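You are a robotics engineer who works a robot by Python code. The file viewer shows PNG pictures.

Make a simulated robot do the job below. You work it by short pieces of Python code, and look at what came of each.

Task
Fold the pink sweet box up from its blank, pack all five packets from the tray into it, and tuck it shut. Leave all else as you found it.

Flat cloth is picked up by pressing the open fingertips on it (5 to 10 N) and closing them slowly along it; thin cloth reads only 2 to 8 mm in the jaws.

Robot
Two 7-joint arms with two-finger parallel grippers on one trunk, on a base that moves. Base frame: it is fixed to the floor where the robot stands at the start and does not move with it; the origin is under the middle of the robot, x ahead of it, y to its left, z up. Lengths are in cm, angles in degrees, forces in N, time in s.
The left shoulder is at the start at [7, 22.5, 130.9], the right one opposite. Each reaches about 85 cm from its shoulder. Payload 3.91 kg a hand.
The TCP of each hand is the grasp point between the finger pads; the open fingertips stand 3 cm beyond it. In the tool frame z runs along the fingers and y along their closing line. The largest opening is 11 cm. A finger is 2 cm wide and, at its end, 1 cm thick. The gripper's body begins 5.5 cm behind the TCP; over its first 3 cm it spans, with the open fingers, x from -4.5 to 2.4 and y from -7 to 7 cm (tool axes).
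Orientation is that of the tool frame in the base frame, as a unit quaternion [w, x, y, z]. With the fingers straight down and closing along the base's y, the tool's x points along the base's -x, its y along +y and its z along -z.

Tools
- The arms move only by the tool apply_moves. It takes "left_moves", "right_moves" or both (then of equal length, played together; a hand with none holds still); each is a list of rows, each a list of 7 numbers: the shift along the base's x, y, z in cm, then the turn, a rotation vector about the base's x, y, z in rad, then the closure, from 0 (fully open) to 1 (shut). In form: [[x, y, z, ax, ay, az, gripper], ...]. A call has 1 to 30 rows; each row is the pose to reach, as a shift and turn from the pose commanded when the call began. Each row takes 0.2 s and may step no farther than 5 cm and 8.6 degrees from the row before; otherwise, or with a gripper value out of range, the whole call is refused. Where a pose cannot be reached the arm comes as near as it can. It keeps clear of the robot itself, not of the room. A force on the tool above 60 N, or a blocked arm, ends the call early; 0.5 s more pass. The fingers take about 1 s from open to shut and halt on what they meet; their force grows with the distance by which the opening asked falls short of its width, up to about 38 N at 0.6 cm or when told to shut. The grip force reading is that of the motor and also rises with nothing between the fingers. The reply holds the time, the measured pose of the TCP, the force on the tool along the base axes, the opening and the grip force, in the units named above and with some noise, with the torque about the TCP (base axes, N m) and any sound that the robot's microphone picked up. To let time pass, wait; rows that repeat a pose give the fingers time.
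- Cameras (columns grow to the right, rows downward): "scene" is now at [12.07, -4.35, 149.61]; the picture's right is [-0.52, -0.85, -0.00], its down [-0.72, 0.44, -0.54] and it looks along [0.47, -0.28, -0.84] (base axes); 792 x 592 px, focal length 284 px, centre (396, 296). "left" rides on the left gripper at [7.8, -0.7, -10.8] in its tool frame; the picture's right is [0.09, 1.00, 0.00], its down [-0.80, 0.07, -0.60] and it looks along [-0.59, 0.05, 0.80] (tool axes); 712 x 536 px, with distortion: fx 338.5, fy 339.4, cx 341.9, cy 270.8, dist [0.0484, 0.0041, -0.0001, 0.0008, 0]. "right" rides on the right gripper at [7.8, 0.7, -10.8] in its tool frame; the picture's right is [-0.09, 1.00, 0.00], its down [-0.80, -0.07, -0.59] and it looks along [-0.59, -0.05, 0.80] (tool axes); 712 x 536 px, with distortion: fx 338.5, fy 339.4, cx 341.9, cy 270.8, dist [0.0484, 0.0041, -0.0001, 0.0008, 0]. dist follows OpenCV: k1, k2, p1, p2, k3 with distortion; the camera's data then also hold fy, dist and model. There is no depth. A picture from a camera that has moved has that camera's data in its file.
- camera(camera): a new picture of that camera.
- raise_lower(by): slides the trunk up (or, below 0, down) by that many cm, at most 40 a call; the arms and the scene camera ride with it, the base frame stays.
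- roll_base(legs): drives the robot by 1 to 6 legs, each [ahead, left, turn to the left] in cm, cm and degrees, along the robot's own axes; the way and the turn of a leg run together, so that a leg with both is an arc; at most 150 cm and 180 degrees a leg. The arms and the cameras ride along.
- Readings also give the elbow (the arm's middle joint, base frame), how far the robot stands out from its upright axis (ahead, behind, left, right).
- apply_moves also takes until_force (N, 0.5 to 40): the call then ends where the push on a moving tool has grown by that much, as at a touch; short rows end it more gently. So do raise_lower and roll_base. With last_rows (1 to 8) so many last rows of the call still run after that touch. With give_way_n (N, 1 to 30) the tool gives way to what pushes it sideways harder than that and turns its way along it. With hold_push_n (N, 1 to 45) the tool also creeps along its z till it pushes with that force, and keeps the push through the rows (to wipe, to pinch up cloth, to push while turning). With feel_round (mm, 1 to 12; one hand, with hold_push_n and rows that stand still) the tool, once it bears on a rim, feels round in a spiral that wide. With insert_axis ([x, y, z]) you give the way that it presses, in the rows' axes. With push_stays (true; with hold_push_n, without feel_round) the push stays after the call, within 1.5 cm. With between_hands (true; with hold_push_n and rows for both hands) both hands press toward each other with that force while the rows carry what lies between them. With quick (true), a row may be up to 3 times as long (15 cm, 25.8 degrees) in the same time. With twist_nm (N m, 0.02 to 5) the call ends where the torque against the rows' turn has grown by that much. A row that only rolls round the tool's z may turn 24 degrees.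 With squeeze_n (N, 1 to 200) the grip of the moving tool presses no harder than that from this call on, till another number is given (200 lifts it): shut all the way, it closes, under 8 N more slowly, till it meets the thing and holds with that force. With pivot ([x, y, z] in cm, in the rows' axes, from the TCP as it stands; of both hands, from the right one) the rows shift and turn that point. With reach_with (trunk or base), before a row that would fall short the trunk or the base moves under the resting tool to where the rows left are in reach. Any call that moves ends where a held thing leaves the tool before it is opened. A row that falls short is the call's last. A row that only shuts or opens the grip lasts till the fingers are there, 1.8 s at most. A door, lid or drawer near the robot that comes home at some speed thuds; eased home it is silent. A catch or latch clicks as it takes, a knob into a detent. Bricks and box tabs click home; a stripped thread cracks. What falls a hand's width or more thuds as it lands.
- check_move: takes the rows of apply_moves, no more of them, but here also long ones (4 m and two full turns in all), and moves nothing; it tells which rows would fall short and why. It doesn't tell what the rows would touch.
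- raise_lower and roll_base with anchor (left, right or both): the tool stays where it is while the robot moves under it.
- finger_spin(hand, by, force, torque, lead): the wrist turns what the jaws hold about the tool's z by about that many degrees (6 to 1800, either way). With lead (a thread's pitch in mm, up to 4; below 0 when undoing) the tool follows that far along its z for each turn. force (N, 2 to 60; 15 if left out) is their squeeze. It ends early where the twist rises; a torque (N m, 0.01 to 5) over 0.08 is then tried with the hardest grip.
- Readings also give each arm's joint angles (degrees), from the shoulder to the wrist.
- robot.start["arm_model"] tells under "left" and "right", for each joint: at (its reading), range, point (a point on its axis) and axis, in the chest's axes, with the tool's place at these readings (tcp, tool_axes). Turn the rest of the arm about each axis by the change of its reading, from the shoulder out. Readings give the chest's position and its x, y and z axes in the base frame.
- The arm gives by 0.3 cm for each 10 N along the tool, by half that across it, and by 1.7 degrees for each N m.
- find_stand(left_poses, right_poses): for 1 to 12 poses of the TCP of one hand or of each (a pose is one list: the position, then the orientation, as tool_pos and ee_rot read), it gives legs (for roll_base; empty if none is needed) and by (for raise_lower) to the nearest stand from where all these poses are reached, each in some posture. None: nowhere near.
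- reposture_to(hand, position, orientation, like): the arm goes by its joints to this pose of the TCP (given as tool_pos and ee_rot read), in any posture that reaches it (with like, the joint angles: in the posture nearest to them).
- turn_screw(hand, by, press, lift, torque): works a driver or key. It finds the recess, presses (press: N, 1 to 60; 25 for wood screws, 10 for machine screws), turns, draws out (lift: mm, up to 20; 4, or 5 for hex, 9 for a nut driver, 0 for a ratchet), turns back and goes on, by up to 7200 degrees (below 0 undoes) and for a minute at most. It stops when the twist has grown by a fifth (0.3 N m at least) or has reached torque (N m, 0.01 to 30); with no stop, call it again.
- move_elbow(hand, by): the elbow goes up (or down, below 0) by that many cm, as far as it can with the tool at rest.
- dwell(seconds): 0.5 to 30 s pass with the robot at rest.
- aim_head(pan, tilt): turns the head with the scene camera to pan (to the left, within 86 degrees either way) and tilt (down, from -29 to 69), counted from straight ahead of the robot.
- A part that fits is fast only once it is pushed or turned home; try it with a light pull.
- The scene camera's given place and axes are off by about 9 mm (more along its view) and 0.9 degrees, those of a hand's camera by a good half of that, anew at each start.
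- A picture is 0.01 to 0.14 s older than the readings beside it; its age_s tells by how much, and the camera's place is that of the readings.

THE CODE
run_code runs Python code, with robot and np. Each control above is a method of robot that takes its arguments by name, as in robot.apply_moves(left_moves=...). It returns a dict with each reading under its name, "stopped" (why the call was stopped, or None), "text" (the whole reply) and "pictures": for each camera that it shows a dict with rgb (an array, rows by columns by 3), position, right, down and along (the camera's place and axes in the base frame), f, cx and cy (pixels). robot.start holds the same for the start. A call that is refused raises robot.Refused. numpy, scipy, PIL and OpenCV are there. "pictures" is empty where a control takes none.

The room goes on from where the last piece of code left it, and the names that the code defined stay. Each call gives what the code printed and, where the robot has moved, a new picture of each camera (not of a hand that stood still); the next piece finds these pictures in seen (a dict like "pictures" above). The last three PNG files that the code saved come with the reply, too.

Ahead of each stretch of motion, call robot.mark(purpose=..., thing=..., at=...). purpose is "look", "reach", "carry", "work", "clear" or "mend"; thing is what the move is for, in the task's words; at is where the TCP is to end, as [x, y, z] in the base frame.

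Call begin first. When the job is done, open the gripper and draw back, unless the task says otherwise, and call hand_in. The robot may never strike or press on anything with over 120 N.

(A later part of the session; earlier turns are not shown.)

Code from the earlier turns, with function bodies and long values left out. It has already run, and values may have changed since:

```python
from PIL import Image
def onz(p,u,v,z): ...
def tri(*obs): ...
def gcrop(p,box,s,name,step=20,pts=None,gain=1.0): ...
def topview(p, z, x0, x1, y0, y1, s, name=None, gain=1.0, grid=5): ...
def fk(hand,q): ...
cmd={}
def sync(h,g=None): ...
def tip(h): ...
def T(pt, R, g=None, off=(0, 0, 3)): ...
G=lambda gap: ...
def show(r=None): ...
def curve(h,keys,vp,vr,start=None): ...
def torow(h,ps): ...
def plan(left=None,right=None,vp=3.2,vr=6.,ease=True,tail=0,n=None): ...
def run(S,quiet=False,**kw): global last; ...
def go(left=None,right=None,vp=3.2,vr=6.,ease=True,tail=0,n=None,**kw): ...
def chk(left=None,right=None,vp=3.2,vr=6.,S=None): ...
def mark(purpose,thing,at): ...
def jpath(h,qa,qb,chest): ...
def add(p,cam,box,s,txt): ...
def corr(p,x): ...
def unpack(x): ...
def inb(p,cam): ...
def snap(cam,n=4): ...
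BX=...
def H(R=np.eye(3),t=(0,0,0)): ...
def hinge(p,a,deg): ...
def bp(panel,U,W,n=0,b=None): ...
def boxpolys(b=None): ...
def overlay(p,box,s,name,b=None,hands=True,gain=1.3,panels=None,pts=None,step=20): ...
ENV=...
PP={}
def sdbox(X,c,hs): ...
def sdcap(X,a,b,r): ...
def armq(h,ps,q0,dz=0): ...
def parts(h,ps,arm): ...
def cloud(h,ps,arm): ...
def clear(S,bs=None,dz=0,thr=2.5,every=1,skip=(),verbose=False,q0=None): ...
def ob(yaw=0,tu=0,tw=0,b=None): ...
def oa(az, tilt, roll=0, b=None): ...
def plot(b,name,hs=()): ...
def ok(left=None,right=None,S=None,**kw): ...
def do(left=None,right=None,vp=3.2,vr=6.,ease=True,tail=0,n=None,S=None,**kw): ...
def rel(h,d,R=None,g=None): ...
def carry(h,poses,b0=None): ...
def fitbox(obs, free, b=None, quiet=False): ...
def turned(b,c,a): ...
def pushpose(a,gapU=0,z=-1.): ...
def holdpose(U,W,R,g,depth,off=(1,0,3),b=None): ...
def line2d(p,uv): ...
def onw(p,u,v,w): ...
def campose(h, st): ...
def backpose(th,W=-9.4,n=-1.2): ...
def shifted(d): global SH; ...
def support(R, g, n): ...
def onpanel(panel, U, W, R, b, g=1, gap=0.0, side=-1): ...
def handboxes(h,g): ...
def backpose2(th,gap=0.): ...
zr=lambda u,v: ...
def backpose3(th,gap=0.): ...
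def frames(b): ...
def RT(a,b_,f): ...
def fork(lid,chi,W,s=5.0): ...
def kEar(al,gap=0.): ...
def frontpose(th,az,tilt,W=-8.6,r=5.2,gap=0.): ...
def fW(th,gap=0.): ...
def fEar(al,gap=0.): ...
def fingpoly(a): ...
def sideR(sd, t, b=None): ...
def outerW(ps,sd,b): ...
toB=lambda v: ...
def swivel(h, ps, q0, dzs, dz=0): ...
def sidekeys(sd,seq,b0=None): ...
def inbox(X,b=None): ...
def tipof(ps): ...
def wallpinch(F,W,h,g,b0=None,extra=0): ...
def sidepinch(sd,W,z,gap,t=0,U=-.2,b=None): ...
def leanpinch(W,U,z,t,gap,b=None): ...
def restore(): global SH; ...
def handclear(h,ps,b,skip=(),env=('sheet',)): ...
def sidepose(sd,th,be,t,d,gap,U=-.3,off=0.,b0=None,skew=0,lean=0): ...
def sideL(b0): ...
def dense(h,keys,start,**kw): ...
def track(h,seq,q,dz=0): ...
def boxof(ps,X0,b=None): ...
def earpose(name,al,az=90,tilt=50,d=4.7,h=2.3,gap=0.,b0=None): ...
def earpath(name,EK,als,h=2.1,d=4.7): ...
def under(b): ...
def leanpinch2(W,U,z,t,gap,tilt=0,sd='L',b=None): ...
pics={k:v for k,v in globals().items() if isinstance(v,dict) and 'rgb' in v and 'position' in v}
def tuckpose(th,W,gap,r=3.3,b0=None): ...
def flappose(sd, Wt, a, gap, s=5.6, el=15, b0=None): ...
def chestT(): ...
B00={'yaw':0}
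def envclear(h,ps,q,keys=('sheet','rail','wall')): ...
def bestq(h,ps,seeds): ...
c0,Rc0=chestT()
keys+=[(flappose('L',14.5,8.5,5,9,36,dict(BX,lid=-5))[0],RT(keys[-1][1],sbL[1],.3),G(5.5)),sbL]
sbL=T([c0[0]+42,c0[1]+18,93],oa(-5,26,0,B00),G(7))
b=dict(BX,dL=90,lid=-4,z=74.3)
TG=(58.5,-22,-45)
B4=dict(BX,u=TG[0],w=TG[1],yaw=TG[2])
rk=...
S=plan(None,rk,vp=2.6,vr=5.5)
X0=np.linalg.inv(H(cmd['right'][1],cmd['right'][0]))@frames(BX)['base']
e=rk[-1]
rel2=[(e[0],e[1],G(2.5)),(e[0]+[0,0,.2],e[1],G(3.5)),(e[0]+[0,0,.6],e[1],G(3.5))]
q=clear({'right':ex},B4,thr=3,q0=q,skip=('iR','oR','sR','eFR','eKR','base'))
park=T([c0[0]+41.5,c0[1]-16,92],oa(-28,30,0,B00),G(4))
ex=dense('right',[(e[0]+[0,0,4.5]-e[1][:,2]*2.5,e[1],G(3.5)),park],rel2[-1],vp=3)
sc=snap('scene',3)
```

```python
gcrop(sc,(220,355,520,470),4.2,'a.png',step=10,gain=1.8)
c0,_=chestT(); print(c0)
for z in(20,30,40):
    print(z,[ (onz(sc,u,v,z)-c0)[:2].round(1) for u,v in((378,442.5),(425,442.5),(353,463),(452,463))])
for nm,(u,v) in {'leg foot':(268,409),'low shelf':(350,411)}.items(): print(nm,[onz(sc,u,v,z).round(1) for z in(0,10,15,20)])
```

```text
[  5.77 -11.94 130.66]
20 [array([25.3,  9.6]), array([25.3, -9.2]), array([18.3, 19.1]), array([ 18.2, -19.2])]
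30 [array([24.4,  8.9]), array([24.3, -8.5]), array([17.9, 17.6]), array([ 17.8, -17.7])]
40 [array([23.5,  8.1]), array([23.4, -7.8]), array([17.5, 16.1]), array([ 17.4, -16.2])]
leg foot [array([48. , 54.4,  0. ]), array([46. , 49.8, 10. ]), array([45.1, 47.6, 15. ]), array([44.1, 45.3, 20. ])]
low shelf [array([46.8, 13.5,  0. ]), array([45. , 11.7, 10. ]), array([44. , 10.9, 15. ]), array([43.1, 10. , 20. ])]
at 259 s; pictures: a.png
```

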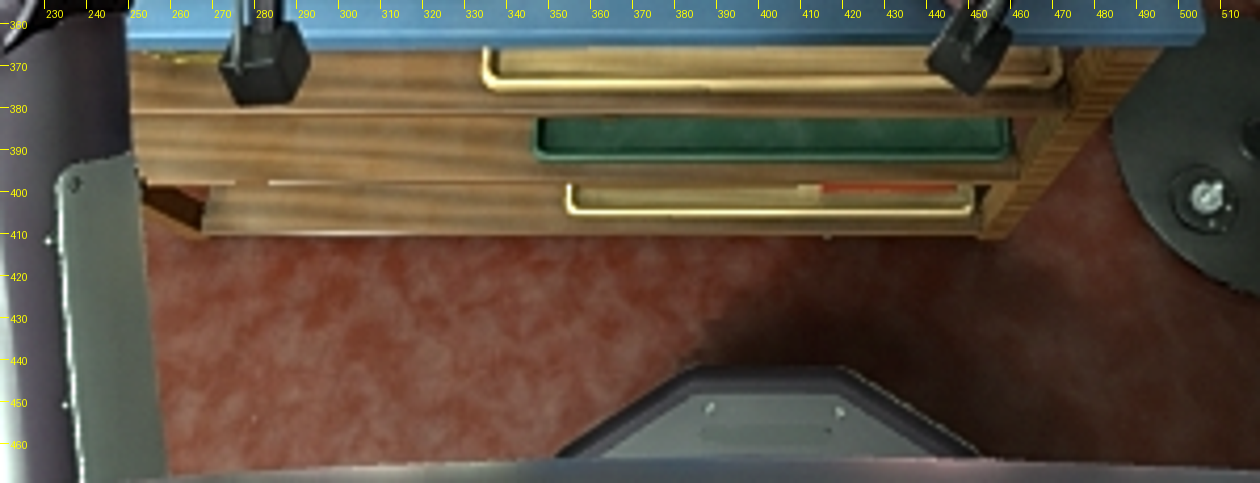

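```python
mark('reach','packets in the tray',[56,-17,96])
last=robot.roll_base(legs=[[2.1,14.2,-45]]); sync('left'); sync('right'); show()
c0,Rc0=chestT(); print(c0,np.degrees(np.arctan2(Rc0[1,0],Rc0[0,0])))
mark('look','packets in the tray',cmd['left'][0])
last=robot.aim_head(pan=34,tilt=54); 
sc=snap('scene',4); overlay(sc,(200,150,600,450),3.3,'c.png',BX,False)
```

```text
t 261.2 stopped: None
  left tip [ 55.65 -17.95  92.71] z [ 0.27 -0.34 -0.9 ] F [-1.09 -0.2   0.1 ] M [0.04 0.03 0.02] gap 6.95 0.2 q [-12  -8  11 127 -68 -88  50] elb [ 28.  11. 101.]
  right tip [ 30.61 -41.41  92.14] z [ 0.14 -0.48 -0.87] F [ 0.33  0.3  -0.7 ] M [ 0.02  0.01 -0.03] gap 4.01 0.0 q [ -2  23 -25 125 -43 -98 101] elb [ -6. -29. 103.]
  > stops so far: 1
[ 13.31  -0.29 130.79] -46.02306471056547
at 263 s; pictures: scene, right, left, c.png
```

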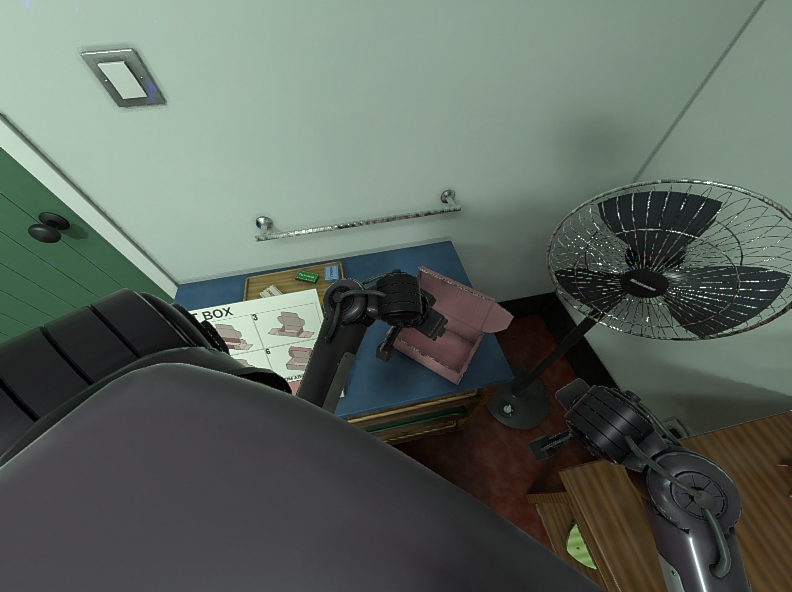

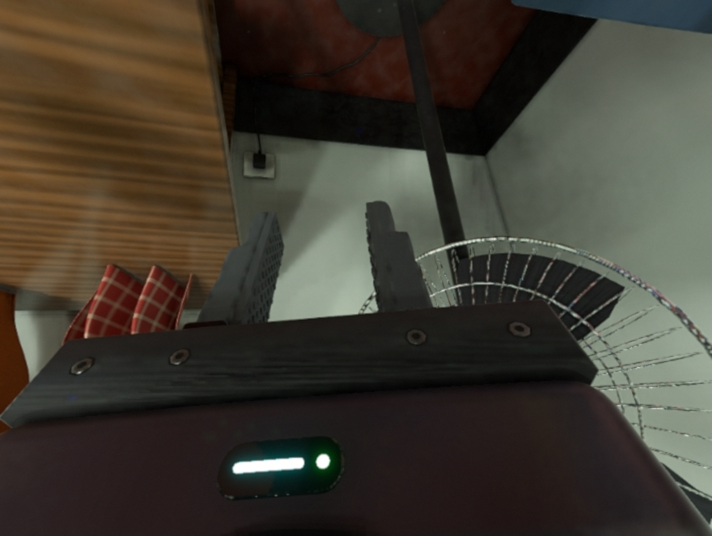

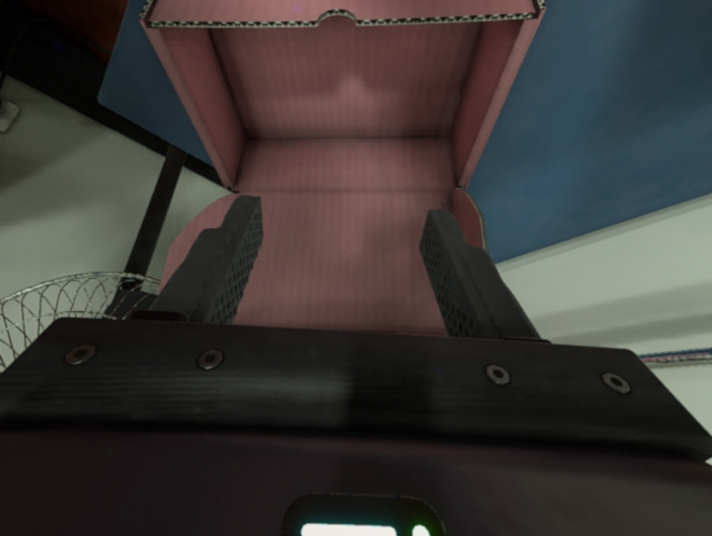

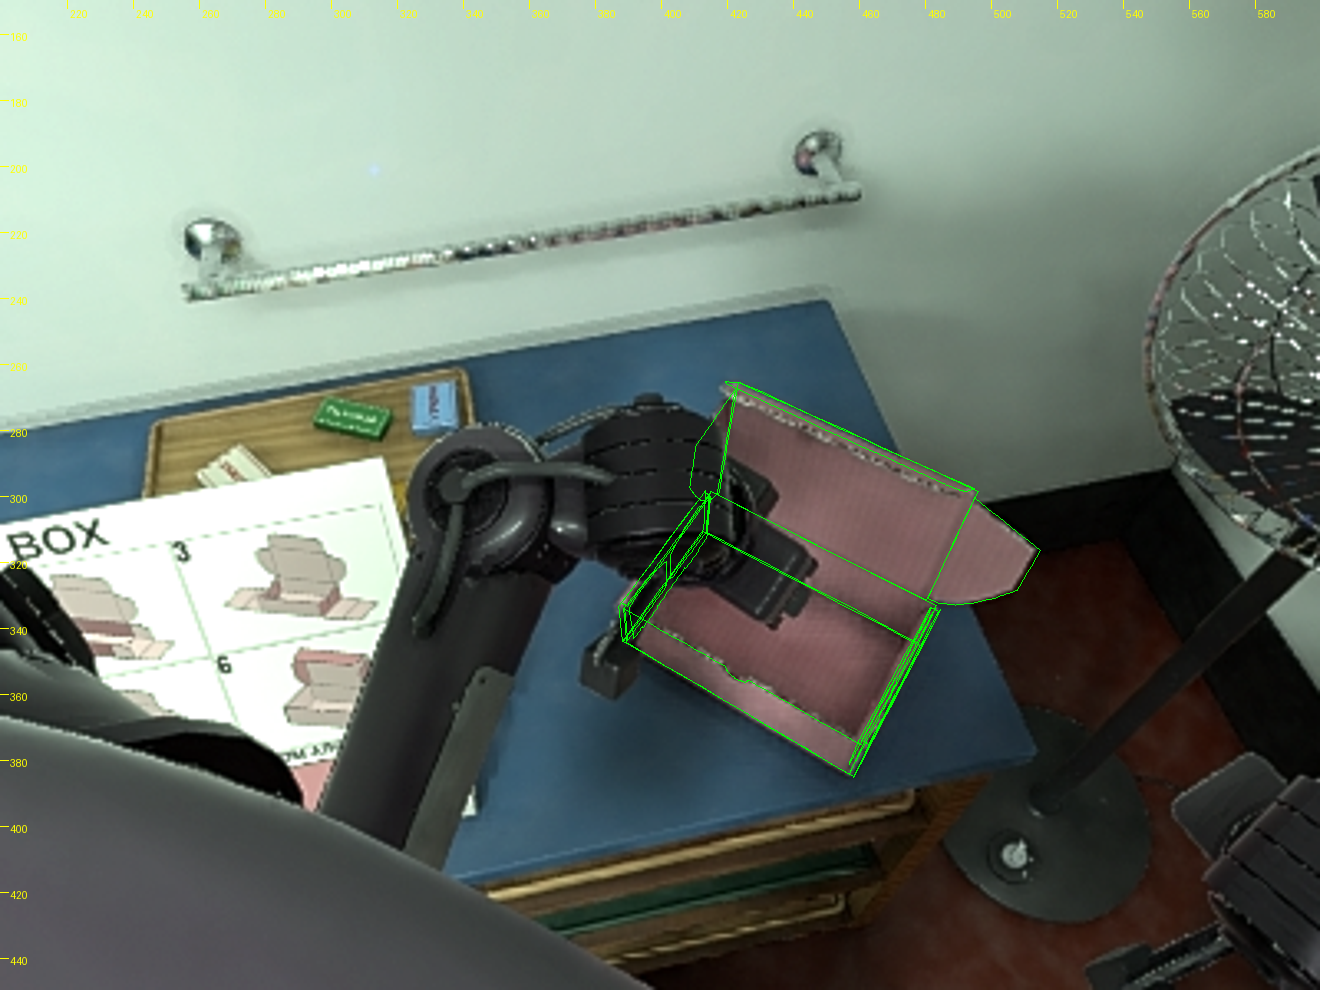

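```python
pl=snap('left',3)
obs=[(pl,246,138,'base',6.5,-10.05),(pl,452,136,'base',6.5,10.05),(pl,143,22,'F',-12.9,-10.6),(pl,541,10,'F',-12.9,10.6),(pl,337,12,'F',-11.9,0),(pl,233,189,'K',13,-10.4),(pl,463,186,'K',13,10.4)]
b=fitbox(obs,['u','w','yaw','z'])
overlay(pl,(100,0,612,360),2.3,'b.png',b,False,gain=1.5)
sh=ENV['sheet']; top=sh[sh[:,2]>sh[:,2].max()-.3]; print(top[[0,-1]],ENV['rail'][[0,-1]])
s3=pics['s3']
overlay(sc,(140,190,480,420),3.8,'c.png',BX,False,panels=[],pts=np.vstack([top[::2],sh[sh[:,1]<4.5],ENV['rail'][::4]]))
gcrop(s3,(60,200,360,420),4,'a.png',step=10)
```

```text
{'u': 58.55, 'w': -21.79, 'yaw': -44.28, 'z': 74.5} res [-0.5 -0.3 -0.5 -1.3  1.6  0.9  0.1 -0.3  0.2 -1.9 -1.1  2.  -0.4  3.8]
[[ 65.    4.  100.5]
 [ 65.   46.  100.5]] [[ 90.5 -40.   94. ]
 [ 90.5  21.   94. ]]
at 263 s; pictures: b.png, c.png, a.png
```

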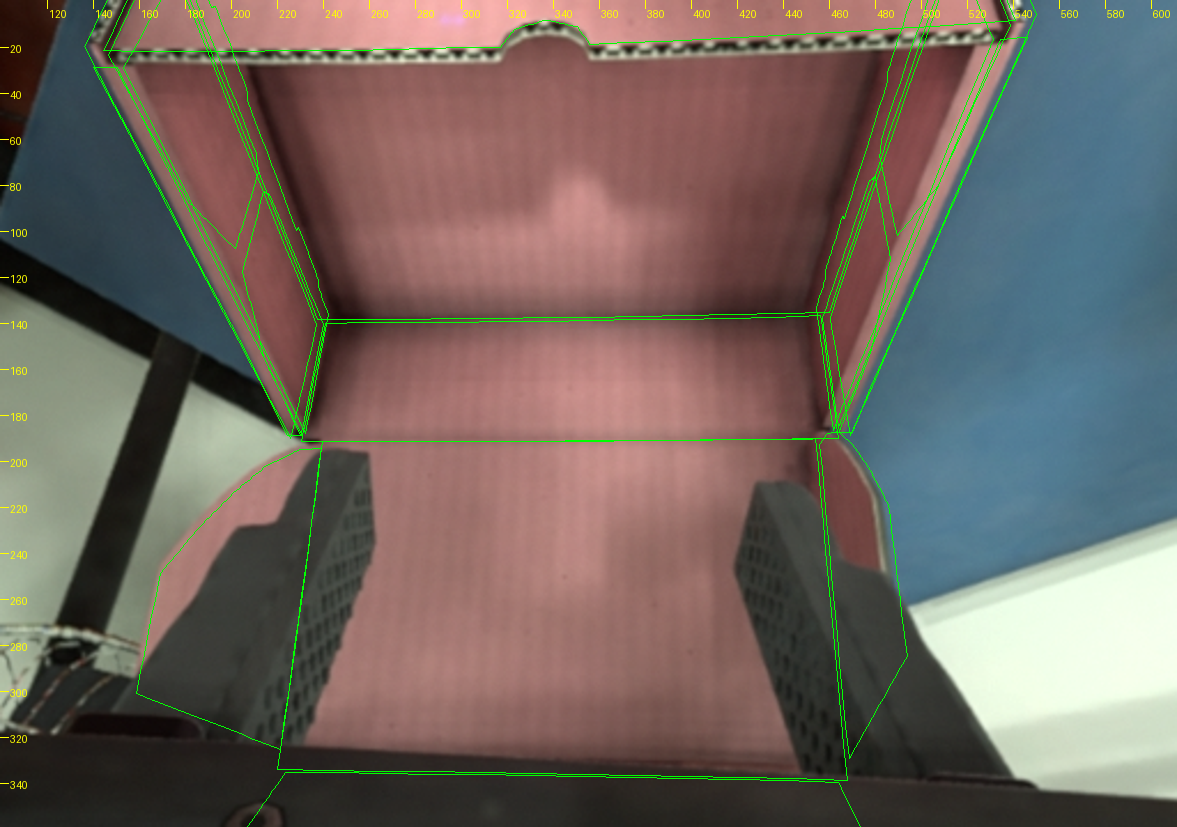

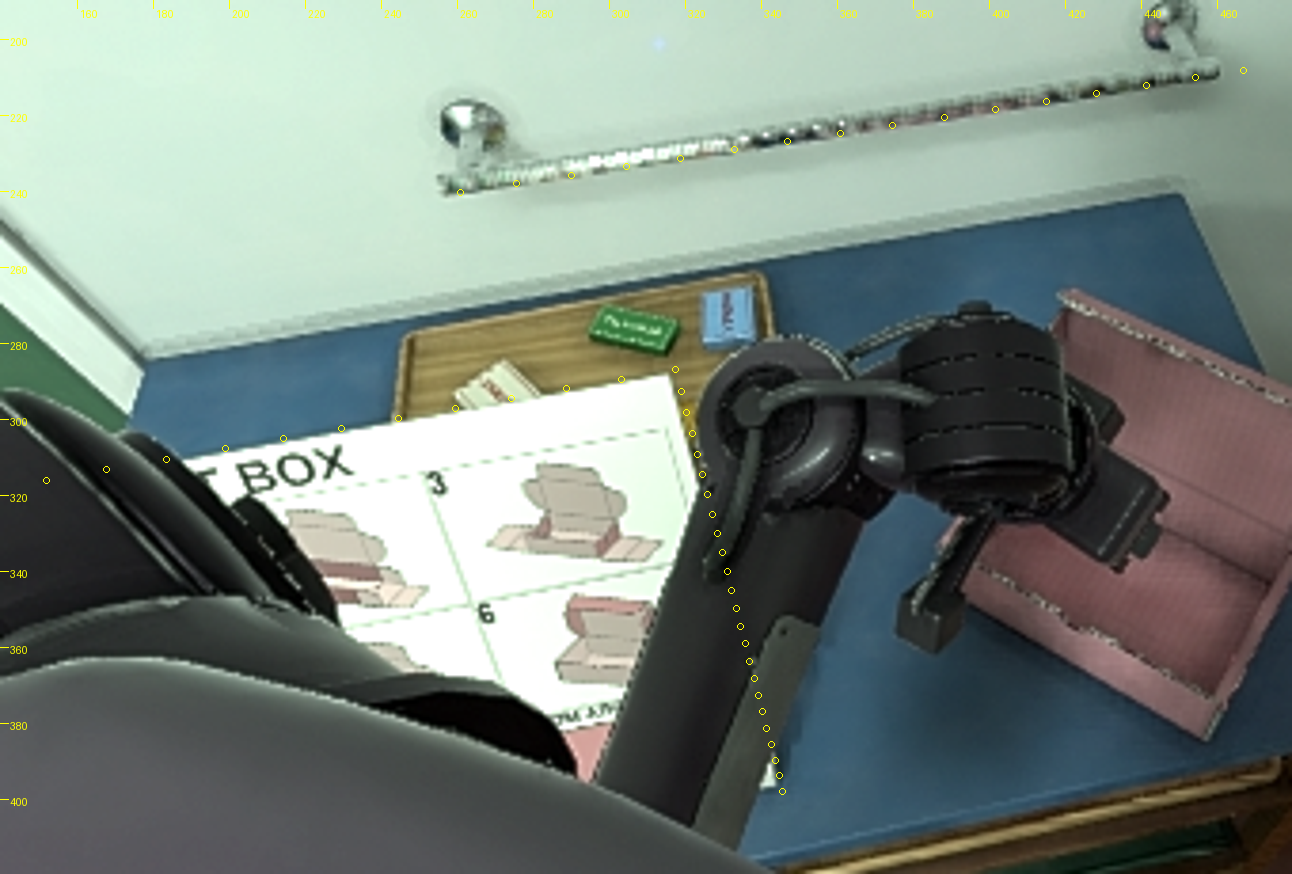

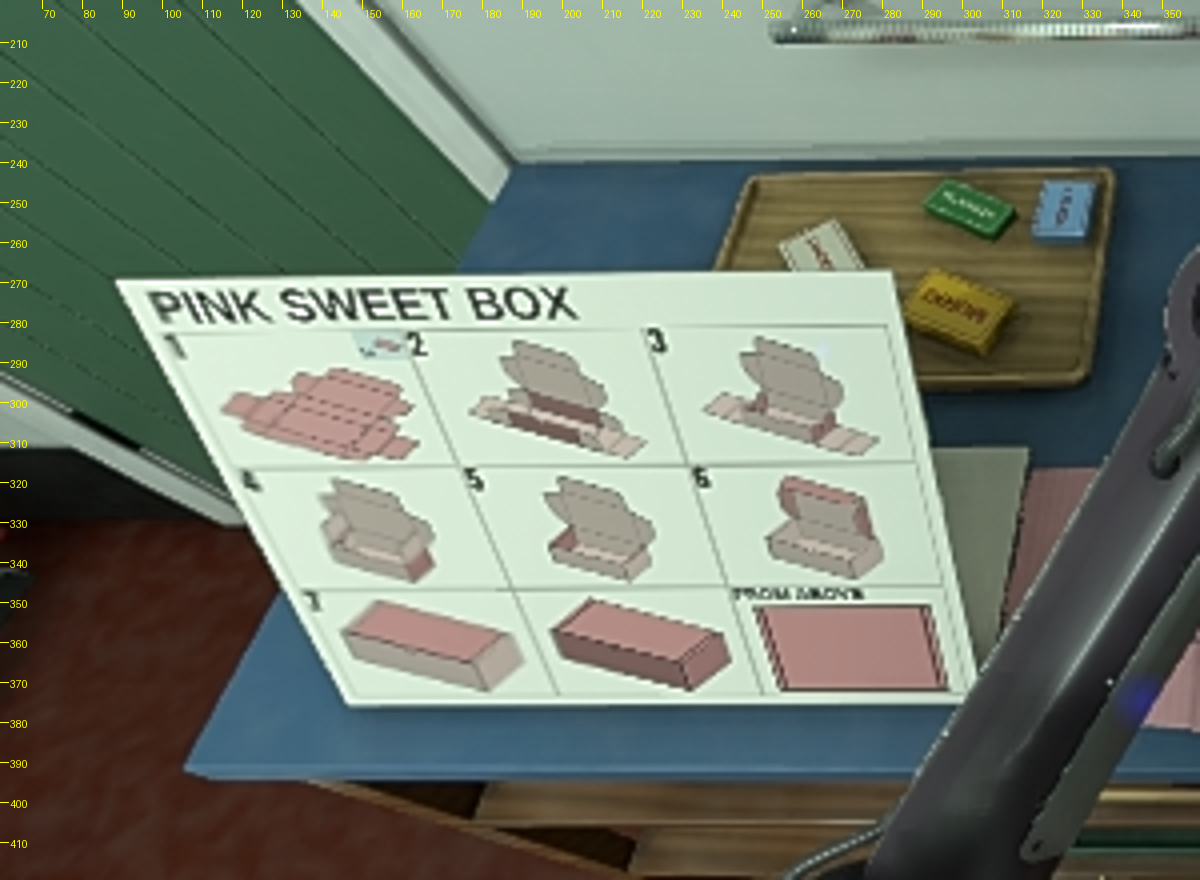

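```python
BX.update(u=58.55,w=-21.8,yaw=-44.3,z=74.38)
so=pics['sc']
print('sheet',tri((sc,315.8,288.3),(s3,282.3,267.3),(so,327,239.5)))
print('rail L',tri((sc,255.5,238.2),(s3,253.3,208),(so,287.5,191)),'rail R',tri((sc,460.5,207.5),(so,487,188.3)))
print('blue', tri((sc,331,272.5),(s3,325.3,251.3),(so,353,234.5)))
print(topview(sc,76.5,70,100,-3,35,24,'a.png',gain=1.3).size)
sw=swivel('left',cmd['left'],last['left_joint angles'],[5,10,15,20,25,30])
for k,v in sw.items(): print(k,v[0].round(),v[1].round(),round(v[2],2))
```

```text
sheet (array([ 64.41,   4.19, 100.85]), [0.08472018350908188, 0.08086382864503698, 0.12713622546384473])
rail L (array([93.61, 22.21, 92.23]), [0.16737657899825586, 0.07785716703077028, 0.1861603264087665]) rail R (array([ 90.79, -38.03,  94.02]), [0.24410700454898715, 0.24410700454895862])
blue (array([90.15,  4.1 , 76.61]), [0.11014733264260759, 0.1293077541178938, 0.14166718629653383])
(912, 720)
5 [ -5. -18.  19. 123. -93. -93.  63.] [ 28.   5. 102.] 0.02
10 [ -5. -18.  19. 123. -93. -93.  63.] [ 28.   5. 102.] 0.02
15 [ -5. -18.  19. 123. -93. -93.  63.] [ 28.   5. 102.] 0.02
20 [ -5. -18.  19. 123. -93. -93.  63.] [ 28.   5. 102.] 0.02
25 [ -5. -18.  19. 123. -93. -93.  63.] [ 28.   5. 102.] 0.02
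30 [ -5. -18.  19. 123. -93. -93.  63.] [ 28.   5. 102.] 0.02
at 263 s; pictures: a.png
```

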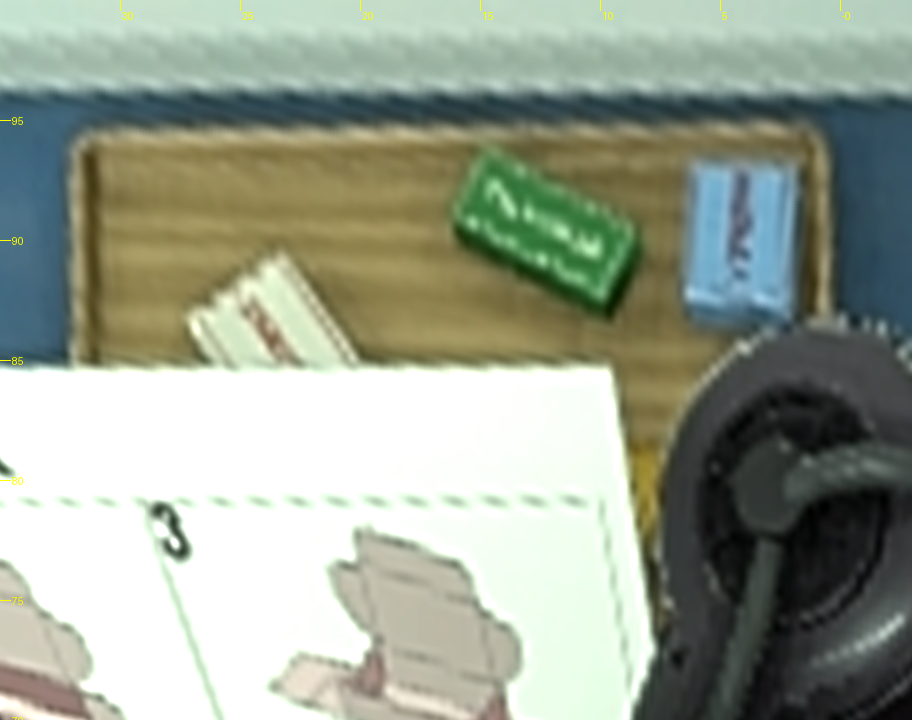

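```python
BX.update(dL=92)
def P_(u,w,z,az,t,g=None): return T([u,w,z],oa(az,t,0,B00),g)
def jpath(h,q0,q1,n=16):
    c,Rc=chestT(); out=[]
    for a in np.linspace(0,1,n):
        q=np.array(q0)*(1-a)+np.array(q1)*a; p,R,pts,ax=fk(h,q); out.append(((Rc@p+c,Rc@R,cmd[h][2]),(pts@Rc.T+c,ax@Rc.T)))
    return out
def jclear(h,path,b=None):
    M=frames(b or BX); E=dict(ENV); E.update({k:(PP[k]@M[k].T)[:,:3] for k in PP}); best={}
    for i,(ps,arm) in enumerate(path):
        for n,fn in parts(h,ps,arm):
            for k,X in E.items():
                d=float(fn(X).min())
                if d<best.get(k,(7,))[0]: best[k]=(round(d,1),n,i)
    return best
q0=np.array(last['left_joint angles'])
tgtW=P_(70,-8,87,-15,22,G(10))
for seed in([10,55,-45,95,-20,-30,80],[25,70,-70,95,-20,-20,100],[40,75,-90,95,-20,-10,110]):
    q1,e,pts,ax=armq('left',tgtW,seed); path=jpath('left',q0,q1)
    print(q1.round(),pts[3].round(),jclear('left',path)); print('   ',[tipof(p[0]).round().astype(int).tolist() for p in path[::3]])
    keys=[P_(75,-5.5,84,-12,20),P_(82,0,82,-8,18),P_(83,9,81,-25,18),P_(83.5,20,81,-48,20),P_(85,23.3,75.3,-53,24)]
    seq=dense('left',keys,tgtW); clear({'left':seq},q0={'left':q1},thr=3.5,skip=('bench',))
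```

```text
[ 11.  57. -24. 107. -72. -51. 136.] [ 55.  24. 114.] {'dL': (1.1, 'tip', 13), 'tuck': (4.4, 'knob', 11), 'lid': (6.3, 'tip', 13), 'oL': (6.0, 'tip', 14), 'sL': (5.8, 'tip', 14), 'iL': (5.9, 'tip', 14), 'eFL': (6.8, 'tip', 14), 'eKL': (6.9, 'tip', 14), 'sheet': (4.1, 'body', 15)}
    [[56, -18, 93], [57, -20, 93], [59, -21, 92], [61, -19, 90], [65, -15, 88], [70, -8, 87]]
left margin (15, 'j5', 0) q end [ -8.  72. -30.  50. -30.  23.  55.]
     rail {'body': (4.7, 10), 'wrist': (5.3, 11)}
     sheet {'body': (4.4, 0), 'wrist': (3.7, 2), 'j6': (3.2, 3), 'cam': (4.4, 3), 'brk': (4.8, 3), 'fore': (5.0, 15)}
[ 36.  68. -58. 108. -64. -42. 146.] [ 59.  24. 121.] {'tuck': (2.6, 'tip', 5), 'lid': (5.8, 'tip', 13), 'dL': (0.4, 'tip', 14), 'oL': (6.3, 'tip', 14), 'sL': (6.1, 'tip', 14), 'iL': (6.1, 'tip', 14), 'sheet': (4.1, 'body', 15)}
    [[56, -18, 93], [56, -25, 96], [55, -27, 96], [57, -26, 93], [62, -19, 89], [70, -8, 87]]
left margin (23, 'j5', 0) q end [ 15.  79. -73.  53. -10.  28.  76.]
     rail {'body': (4.7, 10), 'wrist': (5.3, 11)}
     sheet {'body': (4.4, 0), 'wrist': (3.7, 2), 'j6': (3.2, 3), 'cam': (4.4, 3), 'brk': (4.8, 3), 'j5': (5.5, 15), 'fore': (4.9, 15)}
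[ 53.  70. -79. 109. -60. -38. 150.] [ 61.  23. 124.] {'tuck': (1.2, 'tip', 6), 'lid': (5.7, 'tip', 13), 'dR': (6.9, 'tip', 8), 'dL': (0.5, 'tip', 14), 'oL': (6.3, 'tip', 15), 'sL': (6.2, 'tip', 15), 'iL': (6.4, 'tip', 14), 'sheet': (4.1, 'body', 15)}
    [[56, -18, 93], [54, -28, 98], [52, -31, 98], [54, -29, 94], [61, -21, 89], [70, -8, 87]]
left margin (25, 'j7', 0) q end [ 32.  79. -96.  54.  -2.  28.  84.]
     rail {'body': (4.7, 10), 'wrist': (5.3, 11)}
     sheet {'body': (4.4, 0), 'wrist': (3.7, 2), 'j6': (3.2, 3), 'cam': (4.4, 3), 'brk': (4.8, 3), 'j5': (5.0, 15), 'fore': (4.8, 15)}
at 263 s; pictures: none, as the robot has not moved
```

```python
def swivel2(h,ps,q0,sgn,steps=40,ds=3.):
    q=np.array(q0,float); out=[]; pv=None
    for it in range(steps):
        q,e,pts,ax=armq(h,ps,q); out.append((q.copy(),pts[3].copy(),e))
        J=np.array([np.r_[np.cross(ax[i],ps[0]-pts[i])/30,ax[i]] for i in range(7)]).T; nv=np.linalg.svd(J)[2][-1]
        if pv is None: nv=nv*np.sign(nv[1])*sgn
        elif nv@pv<0: nv=-nv
        pv=nv; q=q+nv*ds*2
    return out
for w1 in(P_(63,-12,88,-32,24,G(10)),P_(62,-12.5,87,-45,24,G(10)),P_(66,-10,87,-25,22,G(10))):
    S=plan([w1],None); q=clear(S,thr=3,skip=('bench',))
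    o=swivel2('left',w1,q['left'],-1,4); print('  in ',[(int(x[0][1]),round(x[1][2],1)) for x in o])
    o=swivel2('left',w1,q['left'],1,26); print('  out',[(int(x[0][1]),round(x[1][2],1)) for x in o[:4]],[(x[0].round().astype(int).tolist(),x[1].round().tolist()) for x in o[12::4]])
```

```text
left margin (17, 'j5', 0) q end [-13.  11.  11. 119. -57. -79.  66.]
  in  [(10, np.float64(101.5)), (9, np.float64(101.4)), (9, np.float64(101.4)), (8, np.float64(101.5))]
  out [(10, np.float64(101.5)), (11, np.float64(101.5)), (12, np.float64(101.6)), (14, np.float64(101.7))] [([-2, 41, -9, 116, -76, -63, 115], [49.0, 23.0, 108.0]), ([6, 53, -23, 117, -71, -56, 124], [54.0, 24.0, 112.0]), ([18, 61, -39, 118, -66, -51, 131], [57.0, 24.0, 116.0]), ([32, 65, -57, 118, -62, -47, 136], [59.0, 23.0, 119.0])]
left margin (16, 'j5', 0) q end [-13.   7.  15. 118. -62. -74.  54.]
  in  [(7, np.float64(101.2)), (5, np.float64(101.2)), (3, np.float64(101.1)), (1, np.float64(101.1))]
  out [(7, np.float64(101.2)), (9, np.float64(101.4)), (12, np.float64(101.6)), (15, np.float64(102.0))] [([-5, 47, -12, 117, -64, -54, 98], [50.0, 26.0, 110.0]), ([5, 59, -27, 118, -59, -49, 107], [54.0, 26.0, 114.0]), ([17, 66, -43, 119, -54, -45, 113], [57.0, 25.0, 118.0]), ([32, 69, -61, 119, -51, -42, 118], [59.0, 25.0, 121.0])]
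left margin (17, 'j5', 0) q end [-10.   9.  16. 114. -55. -81.  65.]
     sheet {'j5': (4.1, 5)}
  in  [(8, np.float64(101.1)), (7, np.float64(101.1)), (7, np.float64(101.1)), (6, np.float64(101.1))]
  out [(8, np.float64(101.1)), (9, np.float64(101.1)), (10, np.float64(101.2)), (11, np.float64(101.3))] [([-2, 36, -2, 111, -79, -65, 114], [47.0, 22.0, 106.0]), ([3, 49, -15, 112, -75, -57, 124], [52.0, 24.0, 110.0]), ([13, 59, -30, 113, -69, -51, 132], [56.0, 24.0, 115.0]), ([26, 65, -48, 113, -64, -46, 137], [58.0, 24.0, 118.0])]
at 263 s; pictures: none, as the robot has not moved
```

```python
w1=P_(62,-12.5,87,-45,24,G(10.4))
mark('reach','white packet',[85,23.3,78]); do([w1],None)
last=robot.move_elbow(hand='left',by=18); show()
```

```text
t 264.0 stopped: None
  left tip [ 61.83 -12.38  86.98] z [ 0.29 -0.29 -0.91] F [0.1  0.75 1.2 ] M [ 0.01  0.   -0.02] gap 10.36 0.2 q [-15   8  15 119 -60 -73  53] elb [ 33.  18. 101.]
  right tip [ 30.68 -41.3   92.19] z [ 0.14 -0.48 -0.87] F [0.37 0.52 0.2 ] M [-0.01 -0.01  0.01] gap 4.01 0.1 q [ -2  23 -25 125 -43 -98 101] elb [ -6. -28. 103.]
  > left joints allow a turn about the tool's z of: [290.0, -130.0]
  > stops so far: 1
t 266.3 stopped: None
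  left tip [ 62.03 -12.44  86.91] z [ 0.29 -0.29 -0.91] F [ 0.01 -0.41  0.  ] M [ 0.   -0.01  0.03] gap 10.36 0.1 q [ 22  68 -50 120 -51 -44 115] elb [ 58.  25. 120.]
  right tip [ 30.69 -41.46  92.23] z [ 0.13 -0.48 -0.87] F [ 0.34 -0.11  0.1 ] M [-0.01  0.02  0.01] gap 4.01 0.1 q [ -2  23 -25 125 -43 -98 101] elb [ -6. -29. 103.]
  > stops so far: 1
at 266 s; pictures: scene, left
```

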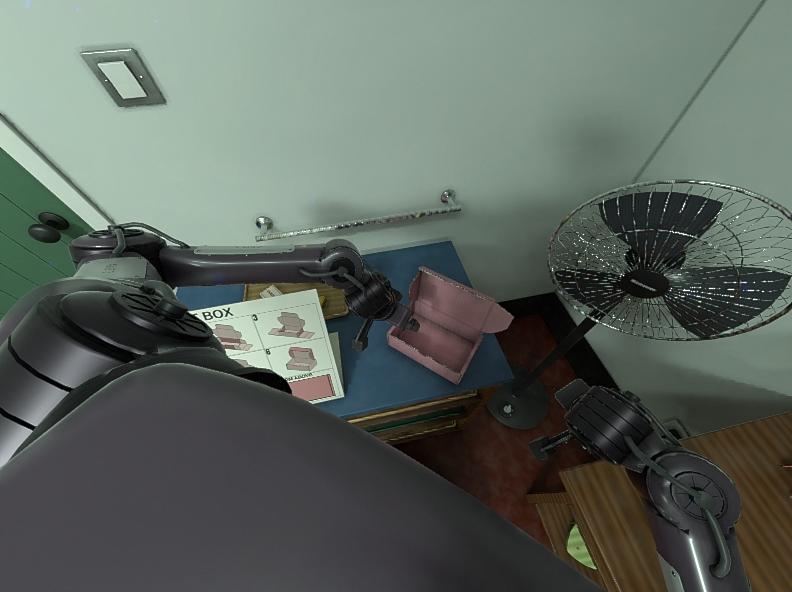

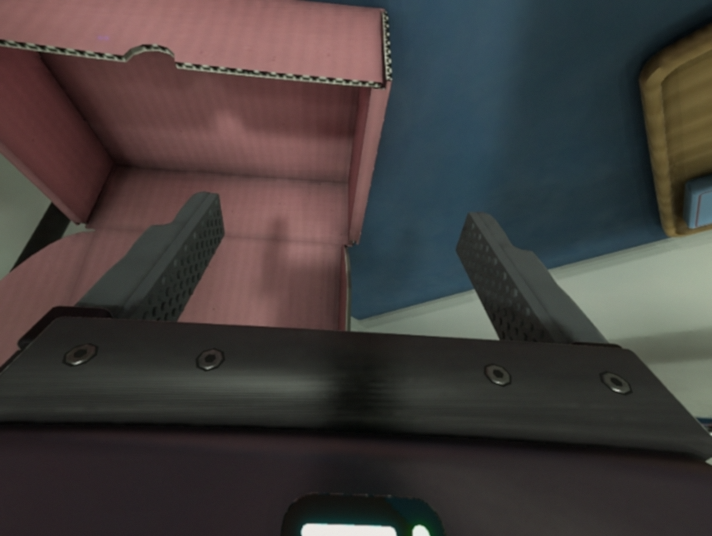

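```python
for t1,u1,z1 in((18,82,82),(13,82,81.5),(12,81,81.5),(14,83,81)):
    keys=[P_(68,-9.5,85,-30,20),P_(76,-6.5,z1+1.5,-16,t1+2),P_(u1,0,z1,-12,t1),P_(u1+.5,8,z1,-24,t1)]
    seq=dense('left',keys,cmd['left']); print(t1,u1,z1,len(seq)); clear({'left':seq},thr=3.8,skip=('bench','oL','iL','sL','F','eFL','eKL','lid'))
```

```text
18 82 82 13
left margin (26, 'j5', 3) q end [ 15.  81. -47.  85. -41. -12. 107.]
     dL {'carr': (3.0, 4), 'body': (3.6, 4)}
     sheet {'body': (5.1, 3), 'wrist': (4.4, 5), 'j6': (3.8, 6), 'cam': (4.6, 7), 'brk': (5.4, 6)}
13 82 81.5 13
left margin (21, 'j5', 5) q end [ 19.  77. -45.  79. -50. -11. 104.]
     dL {'body': (3.5, 4), 'carr': (2.9, 4)}
     rail {'knob': (5.7, 12), 'body': (5.6, 12), 'wrist': (6.0, 12)}
     sheet {'body': (5.1, 2), 'wrist': (5.0, 4), 'j6': (4.6, 4), 'cam': (5.2, 7), 'brk': (6.0, 6)}
12 81 81.5 13
left margin (20, 'j5', 6) q end [ 19.  77. -45.  81. -51. -11. 106.]
     dL {'carr': (2.8, 4), 'body': (3.4, 4)}
     sheet {'body': (5.1, 2), 'wrist': (5.1, 4), 'j6': (4.7, 4), 'cam': (4.8, 7), 'brk': (6.1, 7)}
14 83 81 13
left margin (23, 'j5', 5) q end [ 20.  76. -46.  76. -49. -11. 102.]
     dL {'body': (3.6, 4), 'carr': (3.0, 4)}
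     rail {'knob': (5.0, 12), 'wrist': (5.1, 12), 'body': (4.9, 12)}
     sheet {'body': (5.1, 2), 'wrist': (4.9, 4), 'j6': (4.4, 5), 'cam': (5.3, 6)}
at 266 s; pictures: none, as the robot has not moved
```

```python
LANE=[(68,-9.5,85,-30,20),(76,-6.5,83,-16,15),(82,0,81.5,-12,13),(82.5,8,81.5,-24,13)]
keys=[P_(*k) for k in LANE]+[P_(83.5,15,81.5,-38,16)]
S=plan(keys,None,vp=2.8); clear(S,thr=3,skip=('bench','oL','iL','sL','F','eFL','eKL','lid'))
mark('reach','white packet',[85,23.3,78]); do(S=S)
p1=snap('left',3); topview(p1,76.6,70,100,-3,35,26,'a.png',gain=1.3)
```

```text
left margin (21, 'j5', 6) q end [ 10.  87. -49.  78. -35.   4.  90.]
     dL {'carr': (2.8, 4)}
     rail {'body': (3.8, 16)}
     sheet {'j6': (4.6, 5)}
t 270.9 stopped: None
  left tip [83.61 15.11 81.48] z [ 0.22 -0.18 -0.96] F [ 0.11 -0.39  0.8 ] M [-0.02  0.    0.02] gap 10.36 0.1 q [  7  87 -47  78 -34   5  90] elb [ 57.  30. 128.]
  right tip [ 30.69 -41.43  92.24] z [ 0.13 -0.48 -0.87] F [-0.29 -0.08 -0.4 ] M [-0.01  0.02  0.  ] gap 4.01 0.1 q [ -2  23 -25 125 -43 -98 101] elb [ -6. -29. 103.]
  > left joints allow a turn about the tool's z of: [260.0, -80.0]
  > stops so far: 1
at 271 s; pictures: scene, left, a.png
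```

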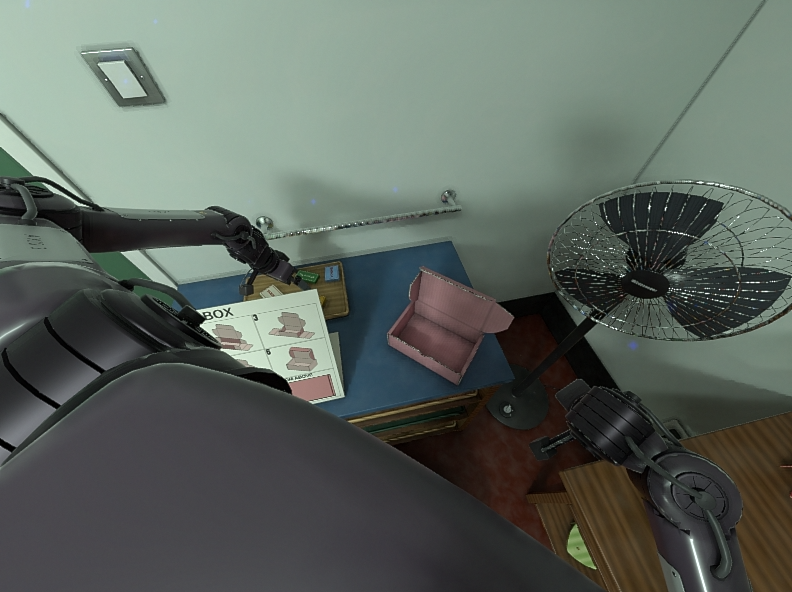

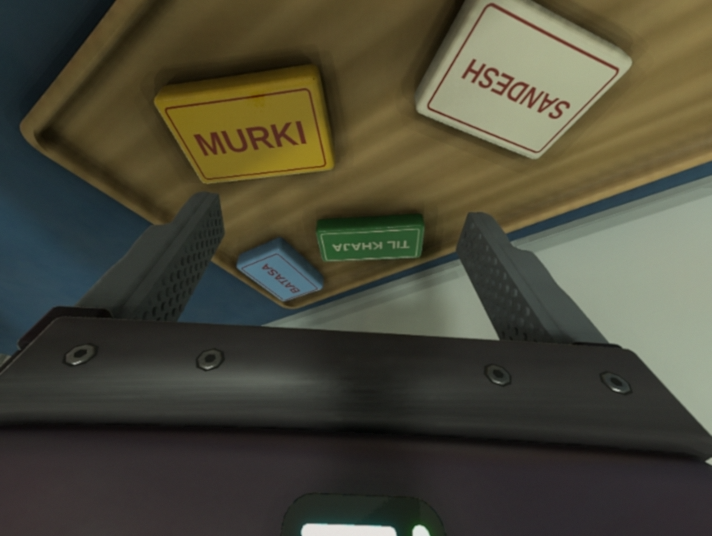

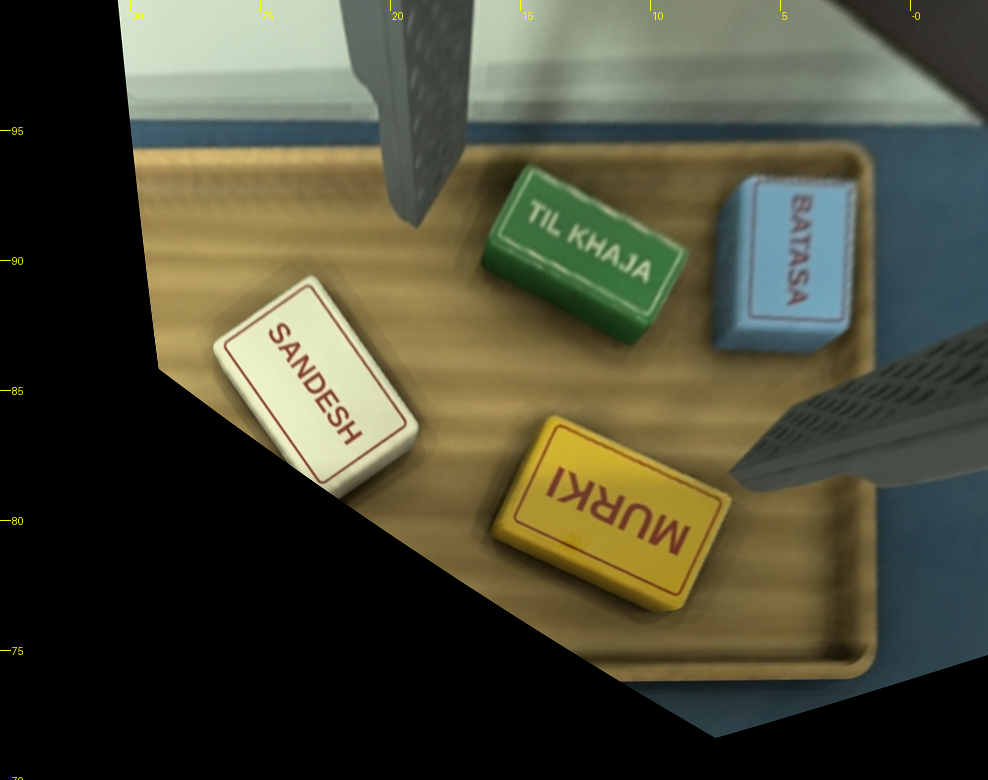

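```python
p1=snap('left'); s1=snap('scene')
Image.fromarray(p1['rgb']).save('l.png')
topview(p1,76.6,72,97,-1,33,28,'tv.png')
gcrop(s1,(220,200,560,420),3.2,'s.png',gain=1.2)
```

```text
at 271 s; pictures: l.png, tv.png, s.png
```

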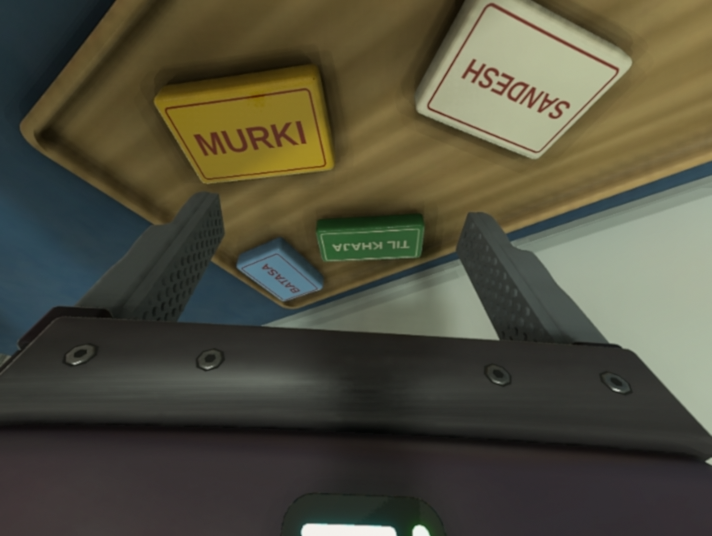

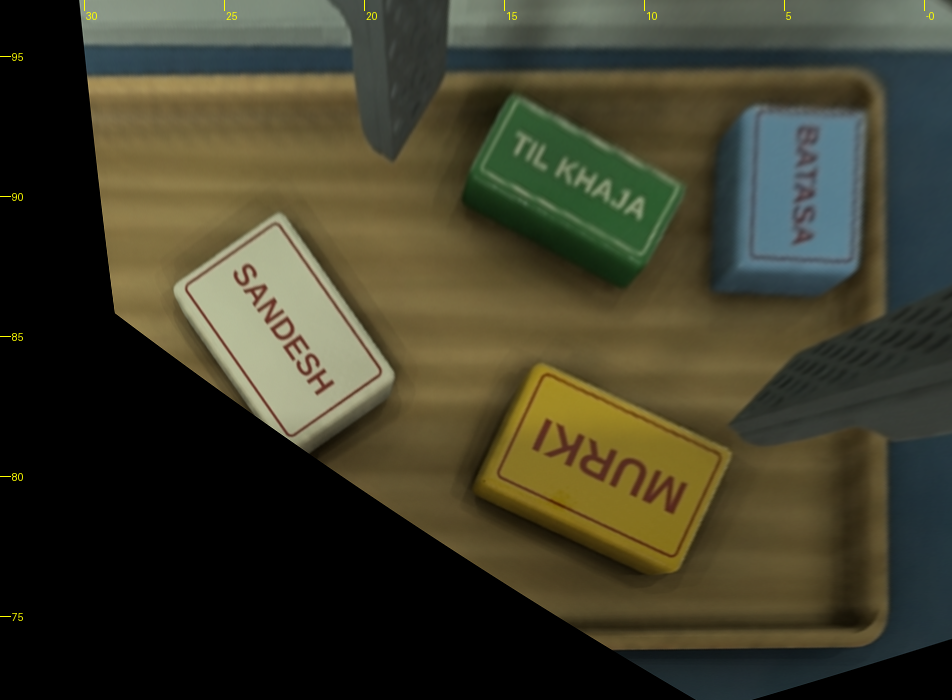

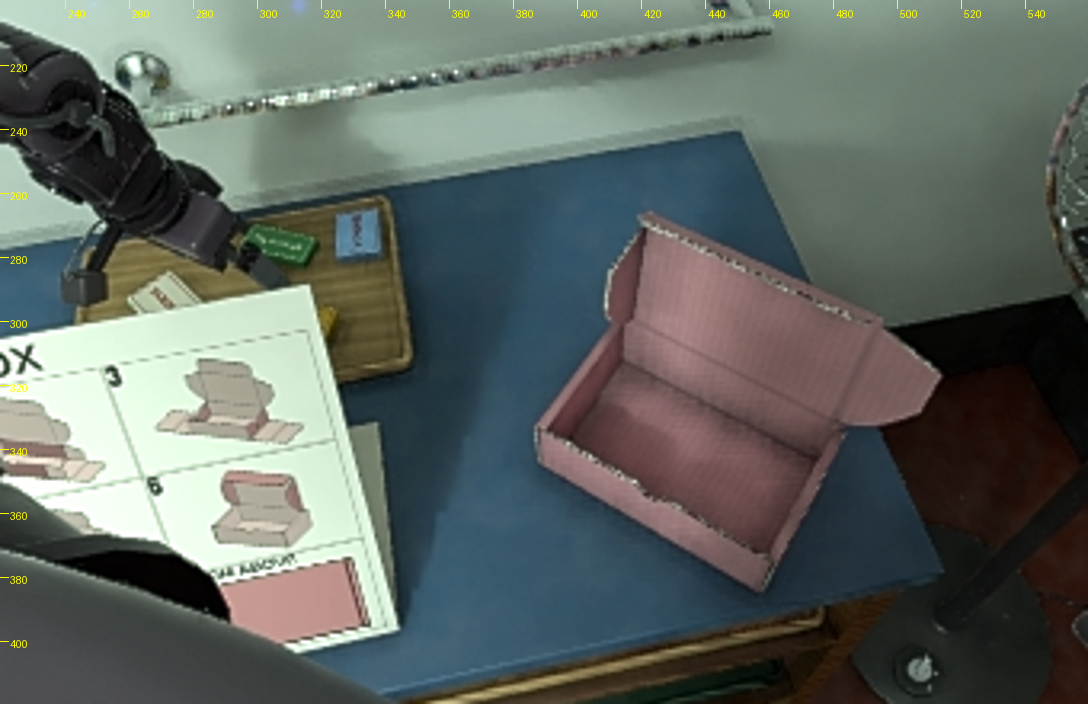

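```python
print(p1['position'])
gcrop(p1,(225,195,435,315),5,'a.png',step=10,gain=1.8)
gcrop(p1,(140,50,350,200),5,'b.png',step=10,gain=1.5)
gcrop(p1,(400,0,650,170),4,'c.png',step=10,gain=1.2)
```

```text
[74.96 20.95 92.36]
at 271 s; pictures: a.png, b.png, c.png
```

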